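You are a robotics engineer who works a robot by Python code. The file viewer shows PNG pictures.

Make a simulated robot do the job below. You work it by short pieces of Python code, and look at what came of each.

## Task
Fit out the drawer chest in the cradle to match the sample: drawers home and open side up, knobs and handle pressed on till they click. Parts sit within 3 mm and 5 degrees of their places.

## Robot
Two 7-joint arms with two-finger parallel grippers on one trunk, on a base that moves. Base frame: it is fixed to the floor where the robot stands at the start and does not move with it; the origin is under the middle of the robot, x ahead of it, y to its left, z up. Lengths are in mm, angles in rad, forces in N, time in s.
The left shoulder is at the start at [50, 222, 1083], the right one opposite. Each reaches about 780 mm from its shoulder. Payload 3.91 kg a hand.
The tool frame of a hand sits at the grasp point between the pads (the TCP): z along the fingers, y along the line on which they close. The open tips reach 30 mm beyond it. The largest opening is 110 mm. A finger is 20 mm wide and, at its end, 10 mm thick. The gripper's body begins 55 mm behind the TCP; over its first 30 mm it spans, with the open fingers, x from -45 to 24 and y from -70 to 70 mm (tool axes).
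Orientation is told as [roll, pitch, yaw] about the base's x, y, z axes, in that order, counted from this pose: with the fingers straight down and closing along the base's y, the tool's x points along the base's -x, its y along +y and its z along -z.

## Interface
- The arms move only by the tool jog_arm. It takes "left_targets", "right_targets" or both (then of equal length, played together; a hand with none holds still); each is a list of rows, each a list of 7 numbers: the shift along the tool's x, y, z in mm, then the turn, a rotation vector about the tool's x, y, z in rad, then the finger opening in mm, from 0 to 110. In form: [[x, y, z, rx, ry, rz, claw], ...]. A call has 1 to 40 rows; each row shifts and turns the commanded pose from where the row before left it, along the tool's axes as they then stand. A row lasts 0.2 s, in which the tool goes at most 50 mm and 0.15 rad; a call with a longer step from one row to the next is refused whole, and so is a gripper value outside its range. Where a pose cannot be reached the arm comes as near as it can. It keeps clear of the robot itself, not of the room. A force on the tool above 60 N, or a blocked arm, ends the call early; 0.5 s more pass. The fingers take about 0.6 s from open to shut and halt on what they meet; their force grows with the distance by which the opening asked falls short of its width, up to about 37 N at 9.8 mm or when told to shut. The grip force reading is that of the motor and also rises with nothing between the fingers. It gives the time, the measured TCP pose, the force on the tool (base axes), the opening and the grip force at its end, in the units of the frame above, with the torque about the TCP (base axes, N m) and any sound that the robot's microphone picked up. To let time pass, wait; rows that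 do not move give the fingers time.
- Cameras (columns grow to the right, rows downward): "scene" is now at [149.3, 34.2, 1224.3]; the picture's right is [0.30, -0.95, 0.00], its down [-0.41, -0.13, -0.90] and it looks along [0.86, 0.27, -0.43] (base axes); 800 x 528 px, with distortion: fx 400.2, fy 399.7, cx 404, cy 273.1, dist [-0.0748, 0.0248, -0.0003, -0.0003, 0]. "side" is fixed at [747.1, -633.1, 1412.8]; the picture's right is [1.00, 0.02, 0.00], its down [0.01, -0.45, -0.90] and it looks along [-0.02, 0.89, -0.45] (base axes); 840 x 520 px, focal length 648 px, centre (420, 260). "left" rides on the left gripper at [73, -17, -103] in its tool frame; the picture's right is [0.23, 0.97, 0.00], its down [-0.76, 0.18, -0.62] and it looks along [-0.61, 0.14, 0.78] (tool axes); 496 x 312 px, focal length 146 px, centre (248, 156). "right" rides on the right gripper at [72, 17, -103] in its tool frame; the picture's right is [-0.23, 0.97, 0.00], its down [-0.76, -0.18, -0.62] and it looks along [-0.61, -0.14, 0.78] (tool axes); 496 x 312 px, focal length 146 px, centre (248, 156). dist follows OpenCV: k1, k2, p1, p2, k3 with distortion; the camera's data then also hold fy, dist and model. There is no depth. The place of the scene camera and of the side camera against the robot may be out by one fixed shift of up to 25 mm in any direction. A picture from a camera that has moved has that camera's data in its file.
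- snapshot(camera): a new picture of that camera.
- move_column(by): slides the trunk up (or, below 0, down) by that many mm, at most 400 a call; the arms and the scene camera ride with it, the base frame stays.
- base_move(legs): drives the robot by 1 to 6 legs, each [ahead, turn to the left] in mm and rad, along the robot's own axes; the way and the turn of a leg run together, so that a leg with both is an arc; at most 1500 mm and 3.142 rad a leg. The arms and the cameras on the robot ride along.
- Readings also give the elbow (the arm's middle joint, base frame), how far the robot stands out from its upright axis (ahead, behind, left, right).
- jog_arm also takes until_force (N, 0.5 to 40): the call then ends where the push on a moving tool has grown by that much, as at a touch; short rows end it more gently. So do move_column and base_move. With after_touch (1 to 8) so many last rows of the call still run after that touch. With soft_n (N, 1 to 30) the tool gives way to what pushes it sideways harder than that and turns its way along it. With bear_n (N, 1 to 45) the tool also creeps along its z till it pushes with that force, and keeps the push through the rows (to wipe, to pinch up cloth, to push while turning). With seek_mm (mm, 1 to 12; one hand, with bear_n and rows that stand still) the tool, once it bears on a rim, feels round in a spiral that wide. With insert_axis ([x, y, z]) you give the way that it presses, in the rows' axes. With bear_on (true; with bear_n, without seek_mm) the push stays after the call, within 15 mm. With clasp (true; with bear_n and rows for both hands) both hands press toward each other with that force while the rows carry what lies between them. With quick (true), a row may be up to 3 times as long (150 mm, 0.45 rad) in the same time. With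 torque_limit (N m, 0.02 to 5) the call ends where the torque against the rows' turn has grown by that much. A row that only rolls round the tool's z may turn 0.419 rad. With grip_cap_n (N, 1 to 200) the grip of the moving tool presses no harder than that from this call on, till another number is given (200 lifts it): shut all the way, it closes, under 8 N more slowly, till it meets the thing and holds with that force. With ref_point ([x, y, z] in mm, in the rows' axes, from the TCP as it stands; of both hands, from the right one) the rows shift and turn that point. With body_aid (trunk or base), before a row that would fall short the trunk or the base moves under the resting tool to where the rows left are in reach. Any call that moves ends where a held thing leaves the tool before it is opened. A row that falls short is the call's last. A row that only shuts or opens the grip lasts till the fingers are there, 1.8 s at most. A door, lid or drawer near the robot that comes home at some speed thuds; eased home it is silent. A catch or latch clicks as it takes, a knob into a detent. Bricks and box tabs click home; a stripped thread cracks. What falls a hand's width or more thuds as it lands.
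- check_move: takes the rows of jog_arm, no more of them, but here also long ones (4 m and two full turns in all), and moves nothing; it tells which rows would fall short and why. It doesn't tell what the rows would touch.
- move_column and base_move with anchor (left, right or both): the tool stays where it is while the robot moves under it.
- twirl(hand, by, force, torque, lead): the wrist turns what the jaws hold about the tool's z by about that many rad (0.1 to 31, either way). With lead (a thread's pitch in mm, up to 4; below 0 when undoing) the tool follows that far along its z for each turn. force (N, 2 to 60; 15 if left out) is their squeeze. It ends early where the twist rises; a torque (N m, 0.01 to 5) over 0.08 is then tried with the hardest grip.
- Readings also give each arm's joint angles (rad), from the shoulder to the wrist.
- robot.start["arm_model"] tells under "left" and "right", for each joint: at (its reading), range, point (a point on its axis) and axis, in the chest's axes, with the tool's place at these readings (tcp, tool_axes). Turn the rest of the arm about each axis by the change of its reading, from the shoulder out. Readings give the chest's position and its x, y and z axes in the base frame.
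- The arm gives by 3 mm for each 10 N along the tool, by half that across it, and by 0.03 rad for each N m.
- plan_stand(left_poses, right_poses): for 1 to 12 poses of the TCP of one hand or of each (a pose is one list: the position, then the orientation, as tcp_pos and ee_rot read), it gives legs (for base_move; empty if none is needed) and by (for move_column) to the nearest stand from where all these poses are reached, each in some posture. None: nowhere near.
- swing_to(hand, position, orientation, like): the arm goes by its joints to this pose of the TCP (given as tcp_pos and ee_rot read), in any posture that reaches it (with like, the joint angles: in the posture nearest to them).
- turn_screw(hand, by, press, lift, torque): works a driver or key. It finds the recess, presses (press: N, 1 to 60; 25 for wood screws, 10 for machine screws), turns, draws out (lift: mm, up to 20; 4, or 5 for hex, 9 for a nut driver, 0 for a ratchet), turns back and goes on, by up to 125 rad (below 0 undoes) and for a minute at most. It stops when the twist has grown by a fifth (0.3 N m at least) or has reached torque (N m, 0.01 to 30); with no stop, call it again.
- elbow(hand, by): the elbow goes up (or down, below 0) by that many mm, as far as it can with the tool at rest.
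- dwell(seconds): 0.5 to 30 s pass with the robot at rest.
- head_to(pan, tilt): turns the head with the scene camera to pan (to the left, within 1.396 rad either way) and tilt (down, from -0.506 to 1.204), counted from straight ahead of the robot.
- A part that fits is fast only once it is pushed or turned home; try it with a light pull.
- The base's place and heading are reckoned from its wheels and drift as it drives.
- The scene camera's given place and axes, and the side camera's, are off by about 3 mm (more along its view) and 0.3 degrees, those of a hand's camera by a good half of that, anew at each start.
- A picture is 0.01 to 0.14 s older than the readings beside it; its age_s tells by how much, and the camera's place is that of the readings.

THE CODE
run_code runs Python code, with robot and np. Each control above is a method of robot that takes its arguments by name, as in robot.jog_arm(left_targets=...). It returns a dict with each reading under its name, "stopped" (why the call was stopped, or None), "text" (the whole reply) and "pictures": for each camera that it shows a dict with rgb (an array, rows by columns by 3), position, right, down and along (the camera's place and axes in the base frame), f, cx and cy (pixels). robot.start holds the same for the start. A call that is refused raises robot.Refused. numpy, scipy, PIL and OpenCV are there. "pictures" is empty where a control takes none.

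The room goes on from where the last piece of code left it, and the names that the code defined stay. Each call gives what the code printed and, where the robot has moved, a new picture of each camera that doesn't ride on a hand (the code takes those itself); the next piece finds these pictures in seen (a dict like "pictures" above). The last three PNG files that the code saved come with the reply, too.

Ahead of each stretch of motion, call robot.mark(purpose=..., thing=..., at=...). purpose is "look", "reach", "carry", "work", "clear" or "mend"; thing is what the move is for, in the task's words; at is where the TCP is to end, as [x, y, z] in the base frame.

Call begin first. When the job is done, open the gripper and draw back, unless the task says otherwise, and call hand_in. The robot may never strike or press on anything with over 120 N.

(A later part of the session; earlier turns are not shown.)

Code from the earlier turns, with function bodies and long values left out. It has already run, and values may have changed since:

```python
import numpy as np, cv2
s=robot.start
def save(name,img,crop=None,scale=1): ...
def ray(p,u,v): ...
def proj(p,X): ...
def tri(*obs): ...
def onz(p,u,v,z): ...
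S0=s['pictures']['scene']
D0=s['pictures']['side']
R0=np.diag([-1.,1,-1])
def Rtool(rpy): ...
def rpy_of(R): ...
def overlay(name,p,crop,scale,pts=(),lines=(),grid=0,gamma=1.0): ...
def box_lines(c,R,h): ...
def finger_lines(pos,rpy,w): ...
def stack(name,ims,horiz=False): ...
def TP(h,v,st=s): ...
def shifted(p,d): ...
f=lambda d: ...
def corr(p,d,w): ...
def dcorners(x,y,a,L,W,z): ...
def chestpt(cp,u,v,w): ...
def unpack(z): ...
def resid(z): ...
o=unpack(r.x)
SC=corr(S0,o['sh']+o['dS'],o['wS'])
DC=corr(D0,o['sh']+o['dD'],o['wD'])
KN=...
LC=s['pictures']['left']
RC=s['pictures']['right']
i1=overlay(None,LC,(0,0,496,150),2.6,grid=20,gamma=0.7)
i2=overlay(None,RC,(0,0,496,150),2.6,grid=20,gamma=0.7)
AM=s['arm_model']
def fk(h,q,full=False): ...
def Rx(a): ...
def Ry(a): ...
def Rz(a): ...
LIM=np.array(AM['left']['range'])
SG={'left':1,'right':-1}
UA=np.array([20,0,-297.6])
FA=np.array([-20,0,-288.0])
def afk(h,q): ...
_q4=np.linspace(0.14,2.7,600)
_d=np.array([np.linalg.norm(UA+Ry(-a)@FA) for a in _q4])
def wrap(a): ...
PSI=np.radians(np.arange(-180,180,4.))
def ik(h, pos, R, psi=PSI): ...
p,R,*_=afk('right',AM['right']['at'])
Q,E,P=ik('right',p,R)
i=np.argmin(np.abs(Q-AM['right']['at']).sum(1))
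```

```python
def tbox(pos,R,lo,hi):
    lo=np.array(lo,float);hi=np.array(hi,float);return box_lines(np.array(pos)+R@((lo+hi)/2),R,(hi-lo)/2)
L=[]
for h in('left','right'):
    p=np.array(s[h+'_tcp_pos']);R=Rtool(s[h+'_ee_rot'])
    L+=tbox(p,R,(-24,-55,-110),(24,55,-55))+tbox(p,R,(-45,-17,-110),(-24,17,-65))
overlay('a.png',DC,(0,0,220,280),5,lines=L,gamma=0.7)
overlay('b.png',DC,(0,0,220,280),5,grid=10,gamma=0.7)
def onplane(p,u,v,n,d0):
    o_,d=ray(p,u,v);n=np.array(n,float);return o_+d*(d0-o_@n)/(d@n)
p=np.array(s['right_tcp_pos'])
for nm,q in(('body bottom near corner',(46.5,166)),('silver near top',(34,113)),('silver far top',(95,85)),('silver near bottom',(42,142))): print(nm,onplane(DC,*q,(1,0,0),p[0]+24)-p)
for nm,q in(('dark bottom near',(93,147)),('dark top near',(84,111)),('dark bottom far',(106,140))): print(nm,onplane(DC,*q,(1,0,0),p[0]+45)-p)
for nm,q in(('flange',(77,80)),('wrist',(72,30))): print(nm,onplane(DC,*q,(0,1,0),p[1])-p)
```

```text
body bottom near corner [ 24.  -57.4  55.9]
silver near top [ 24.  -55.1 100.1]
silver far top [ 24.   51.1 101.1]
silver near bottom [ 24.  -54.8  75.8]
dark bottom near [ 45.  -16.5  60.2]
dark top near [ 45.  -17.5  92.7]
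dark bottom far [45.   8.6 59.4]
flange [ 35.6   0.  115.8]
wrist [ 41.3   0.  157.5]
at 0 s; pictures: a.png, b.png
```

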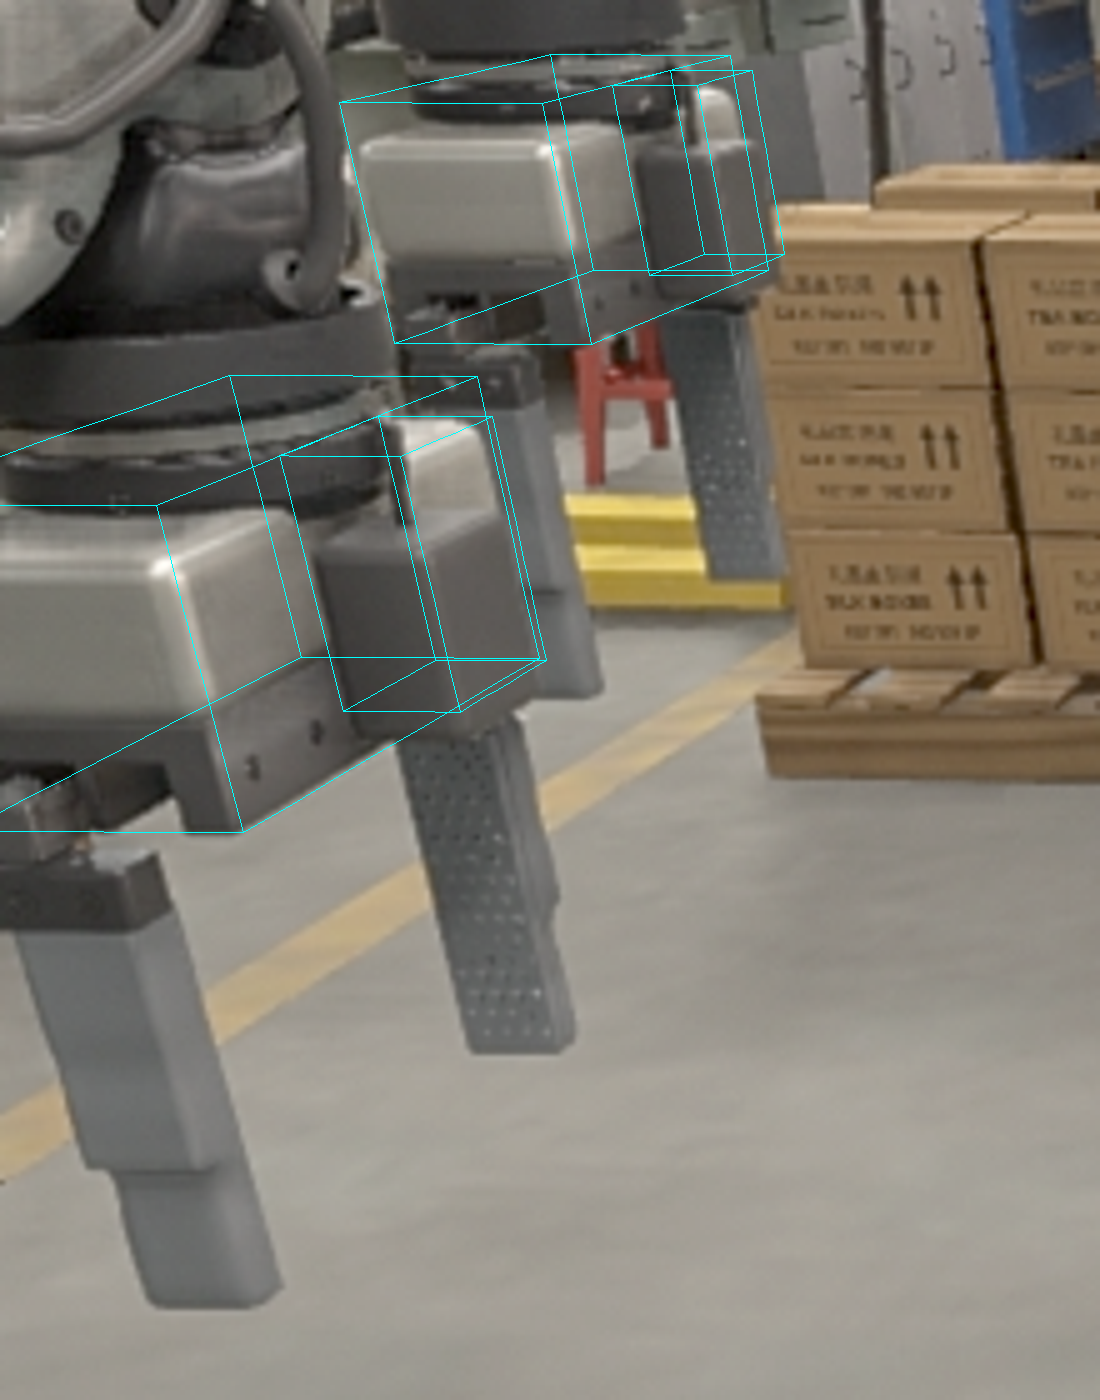

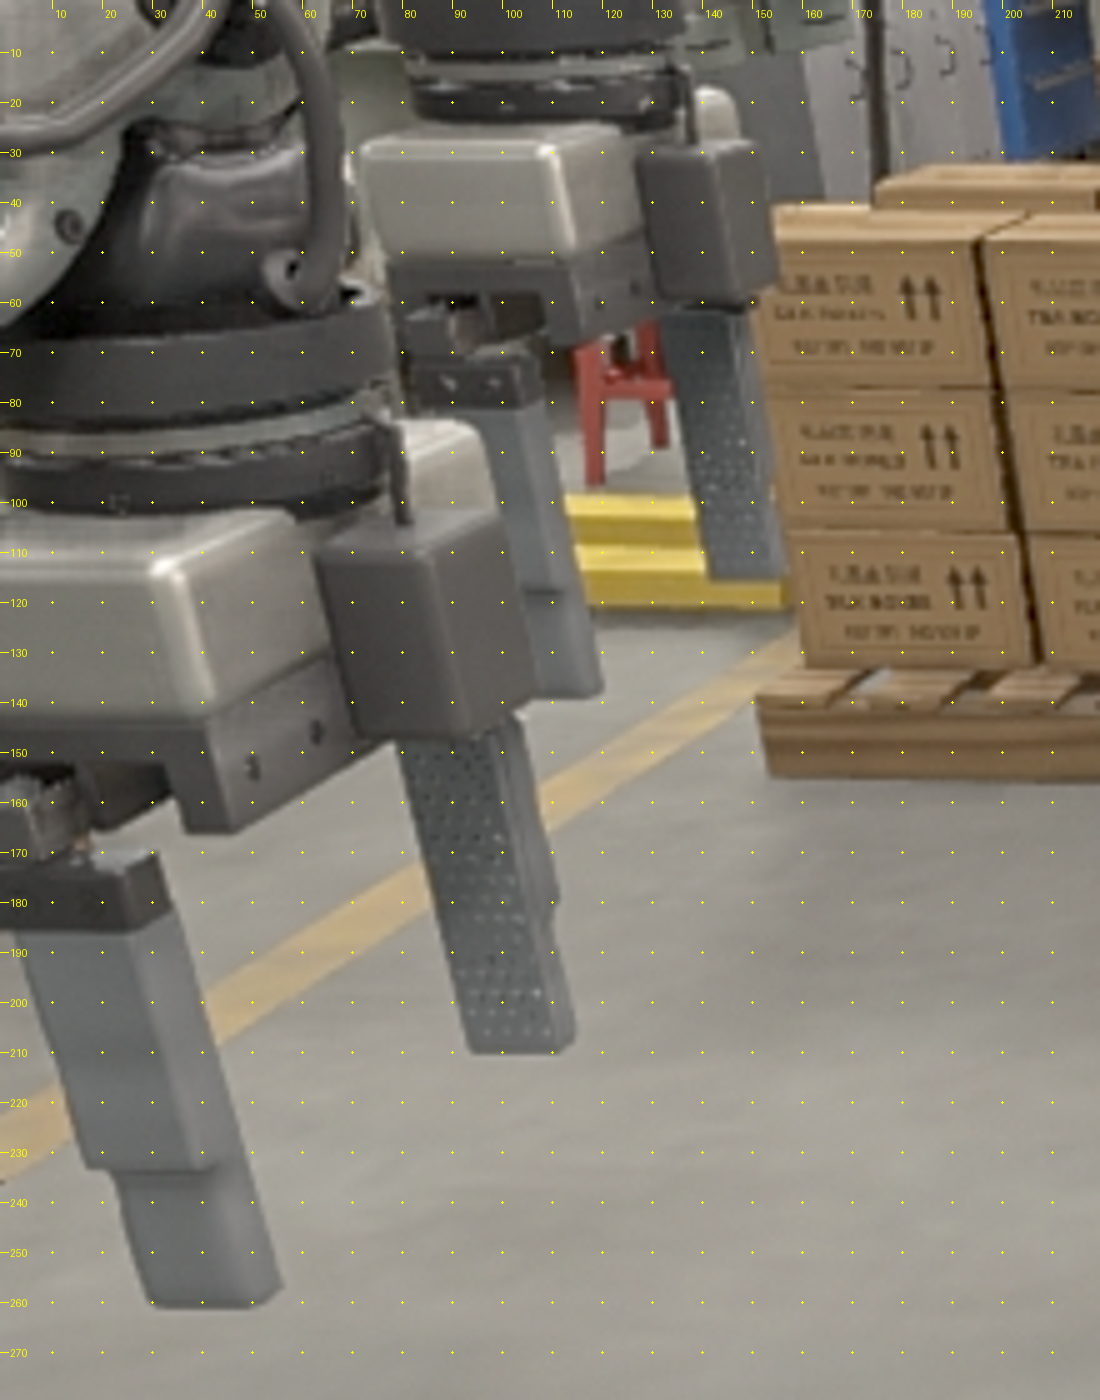

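```python
ZT=820.;CP=o['cp'].copy();SP=o['sp'].copy();DRW={k:v.copy() for k,v in o['dr'].items()}
KP={k:onz(DC,*uv,840)[:2]+np.array([0,0.8]) for k,uv in KN.items()}
def mkbox(fr,lo,hi):
    lo=np.array(lo,float);hi=np.array(hi,float);R=Rz(fr[3]);c=np.array([fr[0],fr[1],0])+R@((lo+hi)/2);return(c,R,(hi-lo)/2)
def room():
    return {'table':mkbox(CP,(-268,-900,790),(440,1700,820)),'sample':mkbox(SP,(-23,-95,880),(84,95,1027)),'sbase':mkbox(SP,(-27,-100,820),(92,100,880)),'shandle':mkbox(SP,(36,-50,1027),(48,50,1063)),
    'chest':mkbox(CP,(0,-95,820),(84,95,1037)),'cradle':mkbox(CP,(-6,-115,820),(104,115,893)),'cheeks':mkbox(CP,(0,-115,820),(104,115,923)),'back':mkbox(CP,(84,-115,820),(104,115,1020)),'redbox':mkbox([0,0,0,0],(868,620,820),(1065,880,900)),'wall':mkbox(CP,(440,-900,820),(500,1700,2000))}
ROOM=room()
def sd(P,boxes):
    out=np.full(P.shape[:-1],1e9)
    for c,R,hh in boxes:
        q=np.abs((P-c)@R)-hh;d=np.linalg.norm(np.maximum(q,0),axis=-1)+np.minimum(q.max(-1),0);out=np.minimum(out,d)
    return out
def gridpts(lo,hi,n): return np.stack(np.meshgrid(*[np.linspace(a,b,k) for a,b,k in zip(lo,hi,n)],indexing='ij'),-1).reshape(-1,3)
def handpts(h):
    g=SG[h];P=[gridpts((-24,-57,-102),(24,57,-55),(3,7,3)),gridpts((-45,-17,-94),(-24,17,-60),(2,2,2)),gridpts((55,-17*g-22,-128),(92,-17*g+22,-92),(2,3,2))]
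    a=np.linspace(0,2*np.pi,12,endpoint=False)
    P+=[np.c_[r*np.cos(a),r*np.sin(a),np.full(12,z)] for r,z in((37,-110),(42,-135),(48,-160))]
    return np.concatenate(P)
HP={h:handpts(h) for h in SG}
def hand_clear(h,pos,R,boxes=None): return sd(pos+HP[h]@R.T,boxes or ROOM.values()).min()
_t=np.linspace(0,1,8)[None,:,None]
def solve(h,stand,pos,R,psi=PSI):
    B=Rz(stand[2]);T=np.array([stand[0],stand[1],stand[3]])
    Q,E,P=ik(h,B.T@(pos-T),B.T@R,psi)
    if len(Q)==0: return Q,P,np.zeros(0),np.zeros(0),E
    Ew=E@B.T+T;W=pos-190*R[:,2];S=B@np.array([50,222.2*SG[h],0])+T
    pts=np.concatenate([S+(Ew[:,None]-S)*_t,Ew[:,None]+(W-Ew[:,None])*_t],1)
    cl=sd(pts,ROOM.values()).min(1)-52
    pb=(pts[:,3:]-T)@B
    body=sd(pb,[(np.array([0,0,-150.]),np.eye(3),np.array([120,140,230.])),(np.array([60,0,170.]),np.eye(3),np.array([110,90,110.]))]).min(1)-52
    m=np.minimum(Q-LIM[:,0],LIM[:,1]-Q);m[:,3]=np.minimum(m[:,3],Q[:,3]-0.25)
    return Q,P,m.min(1),np.minimum(cl,body),Ew
def score(h,stand,pos,R,psi=PSI[::2]):
    Q,P,m,cl,_=solve(h,stand,pos,R,psi)
    return np.minimum(np.minimum(m/0.3,cl/30),1).max() if len(Q) else -1
def Rlean(al,th,c=1):
    a=np.array([np.cos(al),np.sin(al),0]);z=-a*np.sin(th)-np.array([0,0,np.cos(th)]);x=c*(a*np.cos(th)-np.array([0,0,np.sin(th)]));return np.c_[x,np.cross(z,x),z]
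def dgrasp(x,y,al,zb,th,c=1,back=12,hz=22):
    R=Rlean(al,th,c);tip=np.array([x,y,zb+hz])+(39-back)*np.array([np.cos(al),np.sin(al),0]);return tip-30*R[:,2],R
def cell(row,col,u=0,dz=0): # row 0 top; col 0 left. floor centre
    return chestpt(CP,u,62*(1-col),-47.7*(row+1)+dz-0.8)
def dins(row,col,u,th,c=1,dz=1.5,**k): # u = depth of drawer front
    p=cell(row,col,u+39,dz);return dgrasp(p[0],p[1],CP[3]+np.pi,p[2],th,c,**k)
def kgrasp(k,al,th=0):
    R=Rlean(al,th,1);return np.r_[KP[k],825+10*np.sin(th)]-30*R[:,2],R
def kpress(row,col,u=0,roll=0):
    R=Rz(CP[3])@Rx(roll)@np.array([[0,0,1],[0,-1,0],[1,0,0.]]);return cell(row,col,u-5,21)-30*R[:,2],R
import itertools,time
t0=time.time();res=[]
for bx in(260,300,340):
  for by in(-50,50,150,250,350):
    for hd in(0,-20,-40,-60):
      for tz in(1140,1230):
        st=(bx,by,np.radians(hd),tz)
        v=[max(score('left',st,*kgrasp(k,al,0)) for al in(0,2,4)) for k in('k4','k5','k6','k7','k1','k2','k3')]
        v+=[max(score('left',st,*dgrasp(*DRW[k],ZT,0,c)) for c in(1,-1)) for k in('R2','R3','C2')]
        v+=[min(score('left',st,*kpress(r,c)) for r,c in((0,0),(2,2),(0,2),(2,0)))]
        res.append((min(v[:4]+v[7:]),bx,by,hd,tz,np.round(v,1)))
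res.sort(key=lambda r:-r[0]);print(time.time()-t0)
for r_ in res[:25]:print(r_)
```

```text
2.7267448902130127
(np.float64(0.6358821604237324), 260, 350, -60, 1140, array([ 1. ,  1. ,  1. ,  0.9, -1. , -0.2, -0.8,  1. ,  1. ,  1. ,  0.6]))
(np.float64(0.5900396779695858), 300, 250, -60, 1230, array([ 1. ,  1. ,  1. ,  1. , -1.5, -0.2, -0.8,  1. ,  1. ,  1. ,  0.6]))
(np.float64(0.3704425508172335), 300, 350, -60, 1140, array([ 1. ,  1. ,  1. ,  1. , -1. , -0.2, -0.8,  1. ,  1. ,  1. ,  0.4]))
(np.float64(0.3362502145935779), 340, 250, -60, 1230, array([ 1. ,  1. ,  1. ,  1. ,  0.4, -0.3, -0.8,  1. ,  1. ,  1. ,  0.3]))
(np.float64(0.1264655181428361), 340, 150, -40, 1230, array([ 1. ,  1. ,  1. ,  1. ,  0.6, -0.2, -0.8,  1. ,  1. ,  1. ,  0.1]))
(np.float64(0.10160862217304706), 340, 350, -60, 1140, array([ 1. ,  1. ,  1. ,  1. , -1. , -0.2, -0.8,  1. ,  1. ,  1. ,  0.1]))
(np.float64(0.07735069931231817), 260, 250, -60, 1140, array([ 0.8,  1. ,  1. ,  1. , -1. , -0.2, -0.8,  1. ,  1. ,  1. ,  0.1]))
(np.float64(0.009425482627299668), 300, 250, -40, 1140, array([ 1. ,  1. ,  1. ,  1. , -1. , -0.2, -0.8,  1. ,  1. ,  1. ,  0. ]))
(np.float64(-0.03331375796641893), 300, 150, -40, 1140, array([-0. ,  0.9,  1. ,  1. ,  0.1, -0.2, -0.8,  1. ,  1. ,  1. ,  0. ]))
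(np.float64(-0.221363043602787), 300, 250, -60, 1140, array([ 1. ,  1. ,  1. ,  1. , -1. , -1. , -0.8,  1. ,  1. ,  1. , -0.2]))
(np.float64(-0.3106578724370555), 340, 150, -40, 1140, array([ 1. ,  1. ,  1. ,  1. , -1. , -1. , -0.8,  1. ,  1. ,  1. , -0.3]))
(np.float64(-0.31121856130882103), 340, 250, -40, 1140, array([ 1. ,  1. ,  1. ,  1. , -1. , -0.2, -0.8,  1. ,  1. ,  1. , -0.3]))
(np.float64(-0.4714570465978492), 300, 150, -60, 1140, array([ 0.5,  1. ,  1. ,  1. ,  0.8, -1. , -0.8,  1. ,  1. ,  1. , -0.5]))
(np.float64(-0.477623034294849), 340, 250, -60, 1140, array([ 1. ,  1. ,  1. ,  1. , -1. , -1. , -0.8,  1. ,  1. ,  1. , -0.5]))
(np.float64(-0.5200931899672357), 340, 150, -20, 1140, array([ 0.2,  0.5,  0.8,  0.9, -1. , -0.2, -0.8,  0.4,  1. ,  1. , -0.5]))
(np.float64(-0.5872983419195488), 340, 150, -60, 1230, array([ 1. ,  1. ,  1. ,  1. ,  1. , -0.2, -0.8,  1. ,  1. ,  1. , -0.6]))
(np.float64(-0.6824768952140023), 340, 150, -60, 1140, array([ 1. ,  1. ,  1. ,  1. ,  0.6, -1. , -0.8,  1. ,  1. ,  1. , -0.7]))
(-1, 260, -50, 0, 1140, array([-1. , -1. , -1. , -1. ,  1. , -0.2, -0.8, -1. , -1. , -1. ,  0.9]))
(-1, 260, -50, 0, 1230, array([-1. , -1. , -1. , -1. ,  1. , -0.2, -0.8, -1. , -1. , -1. ,  1. ]))
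(-1, 260, -50, -20, 1140, array([-1. , -1. , -1. , -1. ,  1. , -0.2, -0.8,  0.8, -1. ,  1. ,  0.1]))
(-1, 260, -50, -20, 1230, array([-1. , -1. , -1. , -1. ,  1. , -0.2, -0.8,  0.8, -1. ,  1. ,  0.8]))
(-1, 260, -50, -40, 1140, array([-1. , -1. , -1. , -1. ,  1. , -0.2, -0.8,  1. , -1. ,  1. , -1. ]))
(-1, 260, -50, -40, 1230, array([-1. , -1. , -1. , -1. ,  1. , -0.2, -0.8,  1. , -1. ,  1. ,  0.3]))
(-1, 260, -50, -60, 1140, array([-1. , -1. , -1. ,  0.2,  1. , -0.2, -0.8,  1. , -1. ,  1. , -1. ]))
(-1, 260, -50, -60, 1230, array([-1. , -1. , -1. , -1. ,  1. , -0.2, -0.8,  1. , -1. ,  1. ,  0.1]))
at 0 s; pictures: none, as the robot has not moved
```

```python
D2R=np.radians
for bx in(100,150,200,250):
  for tz in(1083,1160,1230):
    st=(bx,0,0,tz);out=[]
    for h in('left','right'):
        v=[]
        for k,th in(('R1',30),('B1',30),('B2',15),('G2',15),('G1',0),('C1',0)):
            v.append(min(score(h,st,*dgrasp(*DRW[k],ZT,D2R(th),1)),9))
        v.append(min(score(h,st,*dins(2,c,u,D2R(30))) for c in(0,1) for u in(-28,-90)))
        v.append(min(score(h,st,*dins(r_,c,u,D2R(0))) for c in(0,2) for u in(-28,-90) for r_ in(0,)))
        v.append(min(score(h,st,*dins(r_,c,u,D2R(15))) for c in(1,2) for u in(-28,-90) for r_ in(0,1)))
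        out.append(np.round(v,1))
    print(bx,tz,*out)
for k in DRW:
    print(k,[(th,c,int(hand_clear('left',*dgrasp(*DRW[k],ZT,D2R(th),c)))) for th in(-10,0,10,20,30) for c in(1,-1)])
for r_ in range(3):
    print(r_,[(th,c,int(hand_clear('left',*dins(r_,1,-26,D2R(th),c)))) for th in(-10,0,10,20,30) for c in(1,-1)])
```

```text
100 1083 [ 0.8  1.   1.   1.   0.8 -1.   1.  -1.  -1. ] [ 1.   1.   0.3 -1.  -1.  -1.   1.  -1.   1. ]
100 1160 [ 0.8  0.9  1.   1.   0.8 -1.   1.  -1.  -1. ] [ 1.   1.   0.1 -1.  -1.  -1.   1.  -1.   1. ]
100 1230 [ 0.5 -1.   1.   1.   0.8 -1.   1.  -1.  -1. ] [ 1.   0.8 -1.  -1.  -1.  -1.   1.  -1.   1. ]
150 1083 [ 0.8  1.   1.   0.8  0.8  0.4  1.  -1.  -1. ] [ 1.   1.   0.7 -1.  -1.  -1.   1.  -1.   1. ]
150 1160 [ 0.9  1.   1.   1.   0.8 -1.   1.  -1.   0.1] [ 1.   1.   0.5 -1.  -1.  -1.   1.   0.8  1. ]
150 1230 [ 0.7  1.   1.   1.   0.8 -1.   1.  -1.   0.1] [ 1.   1.   0.2 -1.  -1.  -1.   1.   0.9  1. ]
200 1083 [ 0.8  1.   1.   0.2  0.8  0.8  1.  -1.   0.4] [ 0.9  1.   0.9 -1.  -1.  -1.   1.   1.   1. ]
200 1160 [ 0.8  1.   1.   0.5  0.8  0.9  1.  -1.   0.7] [ 1.   1.   0.8 -1.  -1.  -1.   1.   1.   1. ]
200 1230 [ 0.7  1.   1.   0.9  0.8  1.   1.  -0.   0.7] [ 1.   1.   0.5 -1.  -1.  -1.   1.   1.   1. ]
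250 1083 [ 0.7  1.   1.  -1.   0.8  0.8  1.   0.3  0.7] [ 0.4  1.   0.9 -1.  -1.  -1.   1.   1.   1. ]
250 1160 [ 0.7  1.   1.  -1.   0.8  0.8  1.   0.5  0.9] [ 0.7  1.   0.8 -1.  -1.  -1.   1.   1.   1. ]
250 1230 [0.7 1.  1.  0.5 0.8 0.9 1.  0.6 0.9] [ 1.   1.   0.6 -1.  -1.  -1.   1.   1.   1. ]
R1 [(-10, 1, 101), (-10, -1, 101), (0, 1, 107), (0, -1, 107), (10, 1, 101), (10, -1, 101), (20, 1, 93), (20, -1, 91), (30, 1, 81), (30, -1, 77)]
B1 [(-10, 1, 16), (-10, -1, 16), (0, 1, 15), (0, -1, 15), (10, 1, 13), (10, -1, 13), (20, 1, 15), (20, -1, 15), (30, 1, 14), (30, -1, 14)]
B2 [(-10, 1, 95), (-10, -1, 95), (0, 1, 96), (0, -1, 96), (10, 1, 95), (10, -1, 95), (20, 1, 82), (20, -1, 91), (30, 1, 70), (30, -1, 77)]
G2 [(-10, 1, 95), (-10, -1, 57), (0, 1, 107), (0, -1, 83), (10, 1, 101), (10, -1, 101), (20, 1, 93), (20, -1, 93), (30, 1, 85), (30, -1, 85)]
G1 [(-10, 1, -6), (-10, -1, 32), (0, 1, -21), (0, -1, 17), (10, 1, -38), (10, -1, -1), (20, 1, -53), (20, -1, -17), (30, 1, -48), (30, -1, -35)]
C1 [(-10, 1, 3), (-10, -1, 7), (0, 1, -17), (0, -1, 25), (10, 1, -41), (10, -1, -6), (20, 1, -43), (20, -1, -22), (30, 1, -44), (30, -1, -41)]
C2 [(-10, 1, 40), (-10, -1, 40), (0, 1, 40), (0, -1, 40), (10, 1, 40), (10, -1, 40), (20, 1, 31), (20, -1, 40), (30, 1, 13), (30, -1, 35)]
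R2 [(-10, 1, 16), (-10, -1, 46), (0, 1, -3), (0, -1, 32), (10, 1, -5), (10, -1, 3), (20, 1, -20), (20, -1, -20), (30, 1, -32), (30, -1, -32)]
R3 [(-10, 1, 72), (-10, -1, 72), (0, 1, 72), (0, -1, 72), (10, 1, 72), (10, -1, 72), (20, 1, 72), (20, -1, 72), (30, 1, 68), (30, -1, 68)]
0 [(-10, 1, 54), (-10, -1, 54), (0, 1, 59), (0, -1, 59), (10, 1, 62), (10, -1, 62), (20, 1, 65), (20, -1, 65), (30, 1, 69), (30, -1, 69)]
1 [(-10, 1, 6), (-10, -1, 6), (0, 1, 11), (0, -1, 11), (10, 1, 15), (10, -1, 15), (20, 1, 25), (20, -1, 25), (30, 1, 33), (30, -1, 37)]
2 [(-10, 1, -38), (-10, -1, -24), (0, 1, -30), (0, -1, -10), (10, 1, -14), (10, -1, 5), (20, 1, 2), (20, -1, 13), (30, 1, 20), (30, -1, 29)]
at 0 s; pictures: none, as the robot has not moved
```

```python
PLAN={'R1':(2,1),'B1':(2,0),'C2':(2,2),'R3':(1,0),'G2':(1,1),'B2':(1,2),'C1':(0,0),'R2':(0,1),'G1':(0,2)}
OPT={'R1':[(30,1),(20,-1)],'B1':[(30,1),(20,-1)],'C2':[(25,1),(20,-1)],'R3':[(5,1),(5,-1),(20,1)],'G2':[(5,1),(5,-1),(25,1)],'B2':[(5,1),(5,-1),(25,1)],'C1':[(0,-1)],'R2':[(0,-1)],'G1':[(0,-1)]}
def dscore(k,st):
    best=(-1,None)
    for h in SG:
        for th,c in OPT[k]:
            v=score(h,st,*dgrasp(*DRW[k],ZT,D2R(th),c))
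            if v<=best[0]: continue
            v=min(v,score(h,st,*dins(*PLAN[k],-26,D2R(th),c)),score(h,st,*dins(*PLAN[k],-90,D2R(th),c)))
            if v>best[0]:best=(v,h[0])
    return best
KOPT={'k1':[(0,0),(1.57,0),(1.57,.4),(0,.4),(3.14,.3)],'k2':[(-2.3,.25),(-3,.3),(-1.57,.3)],'k3':[(3.1,.45)],'k9':[(0.8,.25),(0,.25)]}
def kscore(k,st):
    best=(-1,None)
    for h in SG:
        v=max(score(h,st,*kgrasp(k,al,th)) for al,th in KOPT.get(k,[(0,0),(2,0),(4,0)]))
        if v>best[0]:best=(v,h[0])
    return best
t0=time.time();res=[]
for bx in(230,260,290):
  for by in(150,200,250,300,350,400):
    for hd in(-30,-45,-60,-75):
        st=(bx,by,D2R(hd),1225)
        v=[dscore(k,st) for k in PLAN]+[kscore(k,st) for k in KP]
        kp=[min(score(h,st,*kpress(r,c,u)) for r,c in((0,0),(2,2),(0,2),(2,0)) for u in(0,-40)) for h in SG]
        res.append((sum(min(x[0],0.5) for x in v)+min(kp[0],.5)*3,bx,by,hd,' '.join(f"{k}:{x[1] or '-'}{x[0]:.1f}" for k,x in zip(list(PLAN)+list(KP),v)),np.round(kp,1)))
res.sort(key=lambda r:-r[0]);print(time.time()-t0)
for r_ in res[:14]:print(*r_[1:])
```

```text
5.481783628463745
290 300 -75 R1:l1.0 B1:l0.7 C2:l1.0 R3:l1.0 G2:--1.0 B2:l1.0 C1:l1.0 R2:l1.0 G1:l0.3 k1:l1.0 k2:l0.8 k3:l1.0 k4:l1.0 k5:l1.0 k6:l1.0 k7:l1.0 k8:l1.0 k9:l1.0 [ 0.5 -1. ]
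260 350 -75 R1:l1.0 B1:l0.9 C2:l1.0 R3:l1.0 G2:--1.0 B2:l1.0 C1:l1.0 R2:l1.0 G1:l0.3 k1:l0.9 k2:l0.7 k3:l1.0 k4:l0.8 k5:l1.0 k6:l1.0 k7:l1.0 k8:l1.0 k9:l0.8 [ 0.8 -1. ]
290 250 -60 R1:l1.0 B1:l0.8 C2:l1.0 R3:l1.0 G2:--1.0 B2:l1.0 C1:l0.9 R2:l1.0 G1:l0.3 k1:l1.0 k2:l0.7 k3:l1.0 k4:l1.0 k5:l1.0 k6:l1.0 k7:l1.0 k8:l1.0 k9:l1.0 [0.4 0.6]
290 250 -75 R1:l1.0 B1:l0.6 C2:l1.0 R3:l0.8 G2:--1.0 B2:l0.6 C1:l0.9 R2:l1.0 G1:l0.7 k1:l1.0 k2:l0.7 k3:l0.9 k4:l0.4 k5:l1.0 k6:l1.0 k7:l1.0 k8:l1.0 k9:l1.0 [ 0.4 -1. ]
290 350 -75 R1:l1.0 B1:l0.8 C2:l1.0 R3:l1.0 G2:--1.0 B2:l1.0 C1:l1.0 R2:l1.0 G1:l0.0 k1:l0.8 k2:l0.6 k3:l1.0 k4:l1.0 k5:l1.0 k6:l1.0 k7:l1.0 k8:l1.0 k9:l0.9 [ 0.6 -1. ]
260 300 -60 R1:l1.0 B1:l1.0 C2:l1.0 R3:l1.0 G2:--1.0 B2:l1.0 C1:l0.6 R2:l1.0 G1:l0.3 k1:l0.8 k2:l0.7 k3:l1.0 k4:l0.2 k5:l0.8 k6:l1.0 k7:l1.0 k8:l1.0 k9:l0.7 [0.5 0.2]
290 300 -60 R1:l1.0 B1:l0.9 C2:l1.0 R3:l1.0 G2:--1.0 B2:l1.0 C1:l0.5 R2:l1.0 G1:l0.1 k1:l0.4 k2:l0.9 k3:l1.0 k4:l1.0 k5:l1.0 k6:l1.0 k7:l1.0 k8:l1.0 k9:l0.9 [0.3 0.8]
260 300 -75 R1:l1.0 B1:l0.8 C2:l1.0 R3:l1.0 G2:--1.0 B2:l1.0 C1:l1.0 R2:l1.0 G1:l0.5 k1:l1.0 k2:l0.8 k3:l1.0 k4:--1.0 k5:l0.9 k6:l1.0 k7:l1.0 k8:l1.0 k9:l0.9 [ 0.9 -1. ]
260 250 -60 R1:l1.0 B1:l0.9 C2:l1.0 R3:l1.0 G2:--1.0 B2:l1.0 C1:l0.9 R2:l1.0 G1:l0.6 k1:l0.9 k2:l0.6 k3:l1.0 k4:--1.0 k5:l0.3 k6:l1.0 k7:l1.0 k8:l1.0 k9:l0.8 [0.6 0.1]
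290 200 -45 R1:l1.0 B1:l0.9 C2:l0.9 R3:l1.0 G2:--1.0 B2:l1.0 C1:l0.5 R2:l1.0 G1:l0.5 k1:l1.0 k2:l0.6 k3:l1.0 k4:--1.0 k5:l0.7 k6:l1.0 k7:l1.0 k8:l1.0 k9:l0.8 [0.2 1. ]
290 200 -60 R1:l1.0 B1:l0.7 C2:l1.0 R3:l0.9 G2:--1.0 B2:l0.7 C1:l1.0 R2:l1.0 G1:l0.7 k1:l1.0 k2:l0.7 k3:l1.0 k4:--1.0 k5:l1.0 k6:l1.0 k7:l1.0 k8:l1.0 k9:l1.0 [0.2 0.3]
230 300 -75 R1:l1.0 B1:l0.9 C2:l1.0 R3:l1.0 G2:--1.0 B2:l1.0 C1:l1.0 R2:l1.0 G1:l0.8 k1:l1.0 k2:l1.0 k3:l1.0 k4:--1.0 k5:--1.0 k6:l0.7 k7:l0.8 k8:l1.0 k9:l0.7 [ 1. -1.]
260 200 -60 R1:l1.0 B1:l0.8 C2:l1.0 R3:l1.0 G2:--1.0 B2:l0.8 C1:l1.0 R2:l1.0 G1:l0.8 k1:l1.0 k2:l0.7 k3:l1.0 k4:--1.0 k5:--1.0 k6:l1.0 k7:l1.0 k8:l1.0 k9:l0.8 [ 0.6 -0.2]
260 250 -75 R1:l1.0 B1:l0.7 C2:l1.0 R3:l1.0 G2:--1.0 B2:l0.7 C1:l1.0 R2:l1.0 G1:l0.8 k1:l1.0 k2:l0.9 k3:l1.0 k4:--1.0 k5:--1.0 k6:l1.0 k7:l1.0 k8:l1.0 k9:l1.0 [ 0.8 -1. ]
at 0 s; pictures: none, as the robot has not moved
```

```python
for bx in(150,180,210):
  for hd in(0,-10,-20,-30):
    by=bx*np.tan(D2R(hd)/2)
    st=(bx,by,D2R(hd),1222);out=[]
    for h in SG:
        v=[]
        for k,th,c in(('R1',30,1),('B1',30,1),('B2',20,1),('G2',25,1),('G1',0,-1),('C1',0,-1)):
            v.append((score(h,st,*dgrasp(*DRW[k],ZT,D2R(th),c)),min(score(h,st,*dins(*PLAN[k],u,D2R(th),c)) for u in(-15,-90))))
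        out.append(' '.join(f'{a:.1f}/{b:.1f}' for a,b in v))
    print(bx,hd,out)
```

```text
150 0 ['0.7/1.0 1.0/1.0 1.0/0.2 1.0/1.0 0.8/-1.0 -1.0/0.7', '1.0/1.0 1.0/1.0 0.4/1.0 -1.0/1.0 -1.0/1.0 -1.0/0.2']
150 -10 ['1.0/1.0 1.0/1.0 1.0/1.0 0.8/1.0 0.8/0.1 1.0/1.0', '1.0/1.0 0.2/0.6 -1.0/1.0 -1.0/1.0 -1.0/0.2 -1.0/-1.0']
150 -20 ['1.0/1.0 1.0/1.0 1.0/1.0 0.7/1.0 0.8/1.0 1.0/1.0', '1.0/0.1 -1.0/-1.0 -1.0/0.6 -1.0/0.1 -1.0/-1.0 -1.0/-1.0']
150 -30 ['1.0/1.0 1.0/1.0 1.0/1.0 0.8/1.0 0.8/1.0 1.0/1.0', '0.6/-1.0 -1.0/-1.0 -1.0/-1.0 -1.0/-1.0 -1.0/-1.0 -1.0/-1.0']
180 0 ['0.7/1.0 1.0/1.0 1.0/0.6 0.8/1.0 0.8/-1.0 0.9/1.0', '1.0/1.0 1.0/1.0 0.6/1.0 -1.0/1.0 -1.0/1.0 -1.0/1.0']
180 -10 ['1.0/1.0 1.0/1.0 1.0/1.0 0.6/1.0 0.8/1.0 1.0/1.0', '1.0/1.0 0.6/0.8 -1.0/1.0 -1.0/1.0 -1.0/1.0 -1.0/-1.0']
180 -20 ['1.0/1.0 1.0/1.0 1.0/1.0 0.6/1.0 0.8/1.0 1.0/1.0', '1.0/0.4 -1.0/-1.0 -1.0/1.0 -1.0/0.4 -1.0/-1.0 -1.0/-1.0']
180 -30 ['1.0/1.0 1.0/0.6 1.0/1.0 0.7/0.9 0.8/1.0 1.0/1.0', '0.7/-1.0 -1.0/-1.0 -1.0/-1.0 -1.0/-1.0 -1.0/-1.0 -1.0/-1.0']
210 0 ['0.7/1.0 1.0/1.0 1.0/0.8 0.5/1.0 0.8/-1.0 1.0/1.0', '1.0/1.0 1.0/1.0 0.8/1.0 -1.0/1.0 -1.0/1.0 -1.0/1.0']
210 -10 ['1.0/1.0 1.0/1.0 1.0/1.0 0.4/1.0 0.8/1.0 1.0/1.0', '1.0/1.0 0.8/1.0 -1.0/1.0 -1.0/1.0 -1.0/1.0 -1.0/0.1']
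210 -20 ['1.0/1.0 1.0/0.8 1.0/1.0 0.5/1.0 0.8/1.0 0.9/1.0', '1.0/0.6 -1.0/-0.2 -1.0/1.0 -1.0/0.6 -1.0/0.3 -1.0/-1.0']
210 -30 ['1.0/0.6 1.0/0.3 0.9/1.0 0.7/0.6 0.8/1.0 1.0/1.0', '0.8/-1.0 -1.0/-1.0 -1.0/0.1 -1.0/-1.0 -1.0/-1.0 -1.0/-1.0']
at 0 s; pictures: none, as the robot has not moved
```

```python
LOG=[]
def brief(r,h='left'):
    ks=['t',h+'_tcp_pos',h+'_ee_rot',h+'_force',h+'_ft_torque',h+'_grip_width',h+'_grasp_force',h+'_joint angles',h+'_elbow']
    print(' | '.join(f"{k.replace(h+'_','')} {r[k]}" for k in ks if k in r))
    known=set(s.keys())
    ex={k:v for k,v in r.items() if k not in known}
    if r.get('stopped') or ex: print('   STOP:',r.get('stopped'),ex)
robot.mark(purpose='reach',thing='red drawer',at=[560,16,1345])
r=robot.move_column(by=140);brief(r)
r=robot.base_move(legs=[[165,-0.436]]);print(r['text'])
robot.mark(purpose='look',thing='drawer chest and drawers',at=r['left_tcp_pos'])
r=robot.head_to(pan=0.8,tilt=0.8);print(r['text']);ST=r
```

```text
t 2.3 | tcp_pos [340.9, 216.3, 1344.6] | ee_rot [0.0, 0.0, 0.002] | force [0.3, 0.4, -0.9] | ft_torque [0.02, -0.01, -0.01] | grip_width 110.0 | grasp_force 0.0 | joint angles [-0.239, 2.498, 0.829, 1.655, 2.522, -1.773, 0.71] | elbow [124.1, 386.9, 1460.3]
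t: 4.5
left_tcp_pos: [558.9, 12.7, 1345.9]
left_ee_rot: [0.0, -0.002, -0.445]
left_force: [-0.2, 0.0, -0.4]
left_ft_torque: [-0.02, 0.04, 0.0]
left_grip_width: 110.0
left_grasp_force: 0.1
left_joint angles: [-0.239, 2.499, 0.829, 1.656, 2.522, -1.773, 0.71]
left_elbow: [434.8, 262.6, 1459.4]
right_tcp_pos: [489.7, -264.1, 1313.9]
right_ee_rot: [-0.001, -0.001, -0.445]
right_force: [0.1, -0.4, -0.1]
right_ft_torque: [-0.02, -0.01, 0.01]
right_grip_width: 109.8
right_grasp_force: 0.1
right_joint angles: [2.105, 0.326, -1.356, 1.391, 2.044, -2.009, 1.227]
right_elbow: [297.5, -433.9, 1372.0]
trunk travel left (down, up): [-465.0, 17.0]
robot x, y, heading: [155.3, -35.2, -0.451]
stands out: [444.0, 293.0, 464.0, 367.0]
chest position: [158.1, -35.4, 1222.5]
chest axes: [[0.9025, -0.4306, 0.0003], [0.4306, 0.9025, -0.0001], [-0.0002, 0.0002, 1.0]]
head pan, tilt: [0.304, 0.447]
t: 5.8
left_tcp_pos: [559.4, 12.2, 1345.9]
left_ee_rot: [0.0, 0.0, -0.445]
left_force: [-0.1, 0.1, -0.4]
left_ft_torque: [0.02, 0.02, -0.02]
left_grip_width: 110.0
left_grasp_force: 0.1
left_joint angles: [-0.239, 2.499, 0.829, 1.655, 2.522, -1.773, 0.71]
left_elbow: [435.1, 260.9, 1460.7]
right_tcp_pos: [490.1, -264.5, 1313.8]
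right_ee_rot: [-0.001, -0.001, -0.445]
right_force: [0.0, 0.7, -0.2]
right_ft_torque: [0.01, 0.0, 0.01]
right_grip_width: 109.8
right_grasp_force: 0.0
right_joint angles: [2.105, 0.326, -1.356, 1.391, 2.044, -2.009, 1.229]
right_elbow: [297.5, -433.9, 1372.0]
trunk travel left (down, up): [-465.0, 17.0]
robot x, y, heading: [155.5, -35.2, -0.451]
stands out: [444.0, 293.0, 464.0, 367.0]
chest position: [158.5, -35.7, 1222.5]
chest axes: [[0.9025, -0.4308, 0.0], [0.4308, 0.9025, 0.0], [0.0, 0.0, 1.0]]
head pan, tilt: [0.799, 0.801]
at 6 s; pictures: scene, side
```

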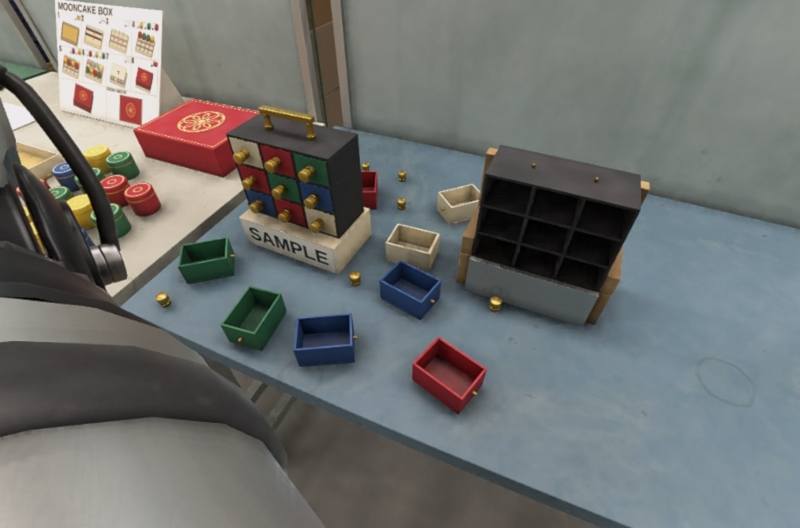

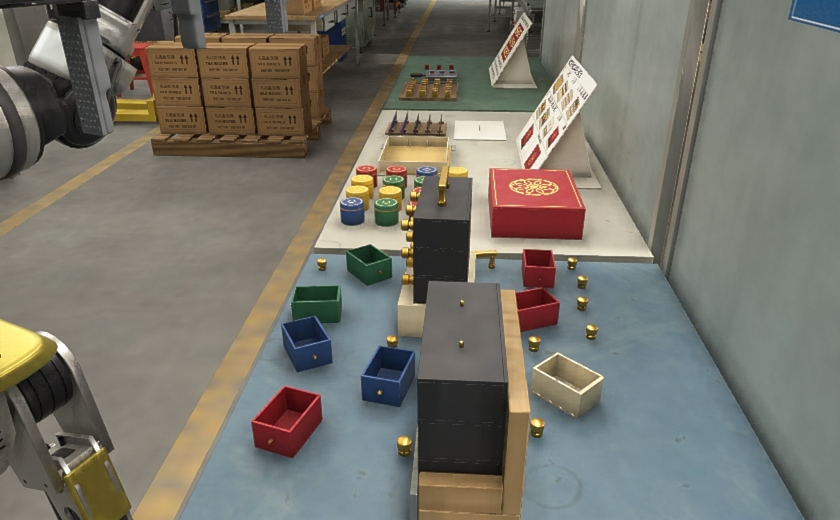

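```python
def cam_mount(p0,d,w):
    Rc=np.c_[p0['right'],p0['down'],p0['along']];return Rc.T@d,Rc.T@w
MS=cam_mount(S0,o['dS'],o['wS']);SH=o['sh'].copy()
def apply_mount(p,m,sh=0):
    Rc=np.c_[p['right'],p['down'],p['along']];return corr(p,Rc@m[0]+sh,Rc@m[1])
DL,DW,DH=77.6,55.6,41.6
def dbox(x,y,a,zb=None): return (np.array([x,y,(ZT if zb is None else zb)+DH/2]),Rz(a),np.array([DL,DW,DH])/2)
def chest_box(cp): return mkbox(cp,(0,-94.5,cp[2]-146.3),(83.6,94.5,cp[2]))
def model_lines():
    L=[]
    for b in [chest_box(CP),chest_box(SP)]+[dbox(*v) for v in DRW.values()]: L+=box_lines(*b)
    return L
S1=seen['scene'];D1=seen['side'];S1c=apply_mount(S1,MS,SH)
print({k:v for k,v in S1.items() if k!='rgb'})
overlay('a.png',S1c,(140,90,420,380),4.5,lines=model_lines(),gamma=0.7)
overlay('b.png',S1c,(370,130,660,420),4.5,lines=model_lines(),gamma=0.7)
```

```text
{'position': array([ 286.3,  -18.9, 1326.3]), 'right': array([ 0.3, -0.9,  0. ]), 'down': array([-0.7, -0.2, -0.7]), 'along': array([ 0.7,  0.2, -0.7]), 'f': 400.2, 'cx': 404.0, 'cy': 273.1, 'fy': 399.7, 'dist': array([-0.1,  0. , -0. , -0. ,  0. ]), 'model': 'radial', 'age_s': 0.039}
at 6 s; pictures: a.png, b.png
```

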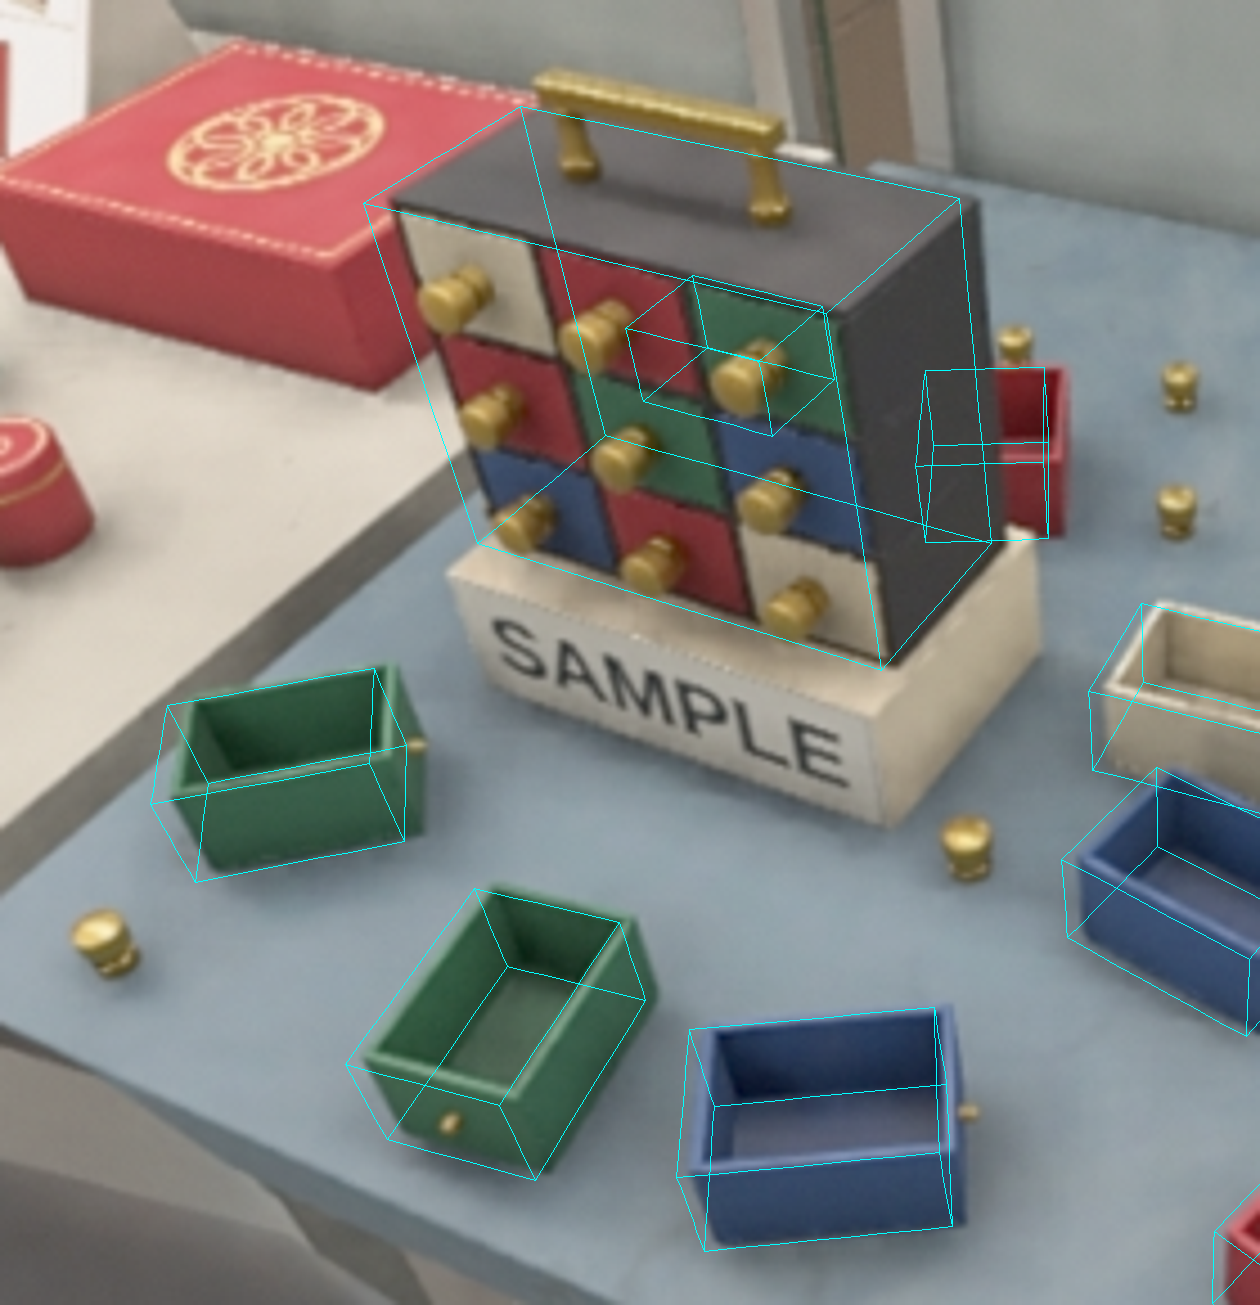

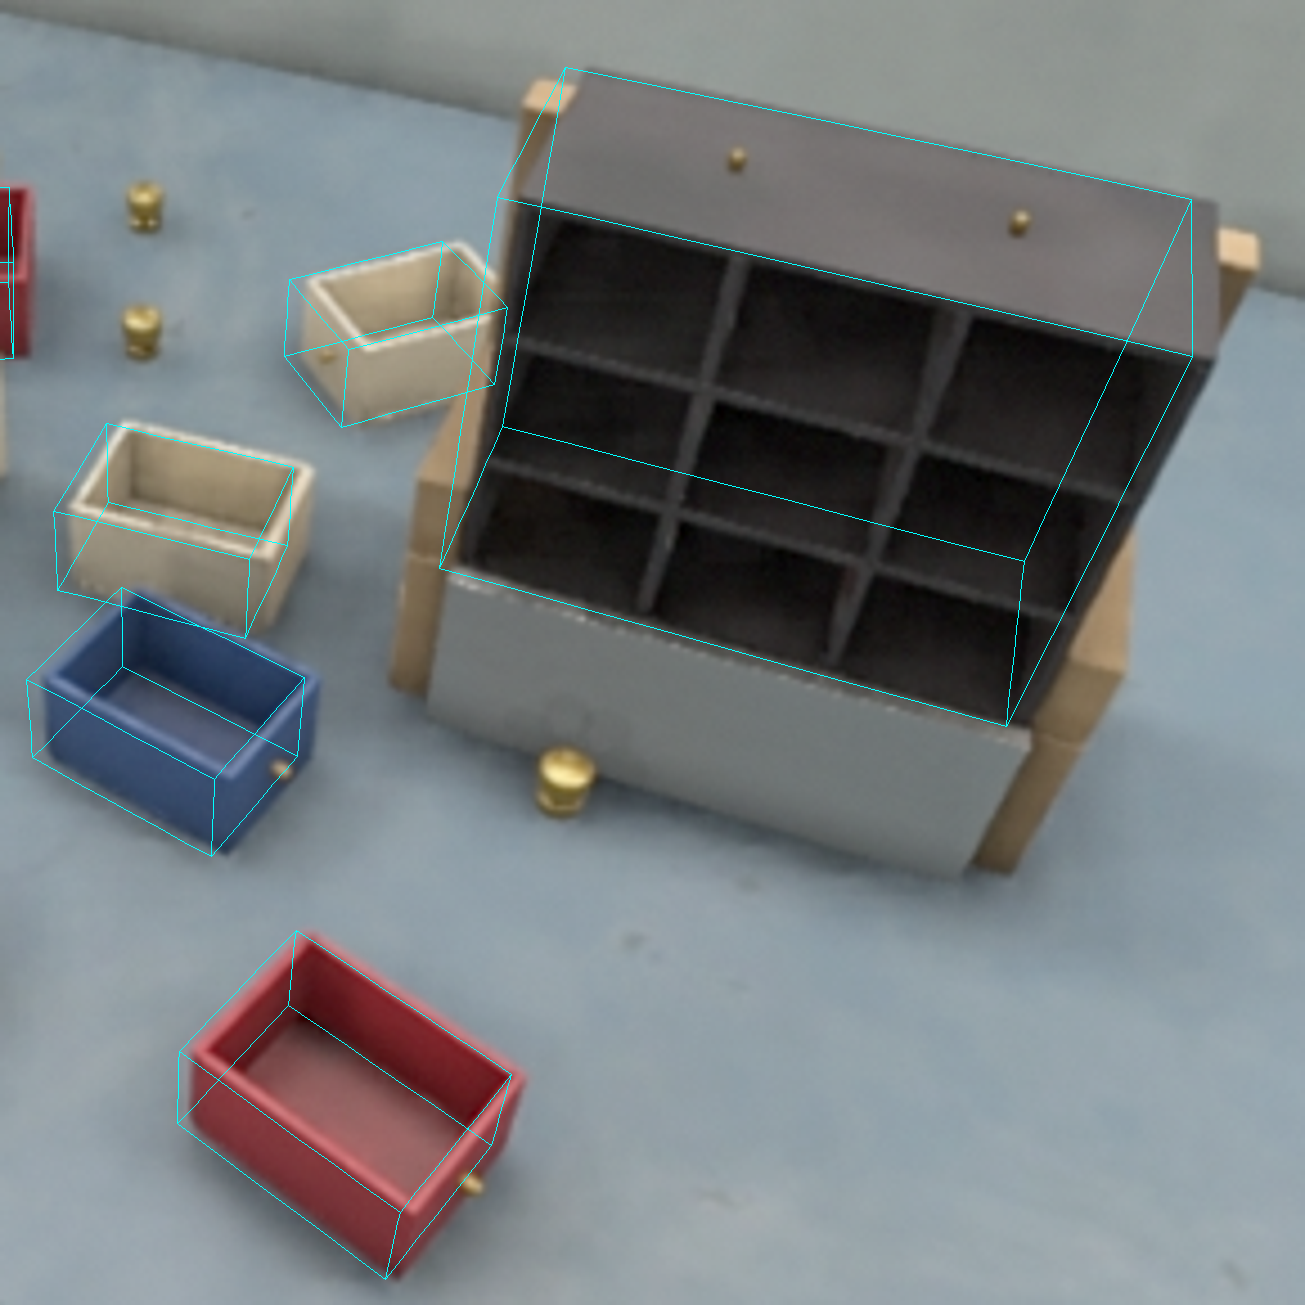

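```python
overlay('a.png',S1c,(450,135,660,335),6,grid=10,gamma=0.6)
overlay('b.png',S1c,(150,220,400,380),5.5,grid=10,gamma=0.75)
overlay('c.png',S1c,(350,160,510,420),5.5,grid=10,gamma=0.75)
```

```text
at 6 s; pictures: a.png, b.png, c.png
```

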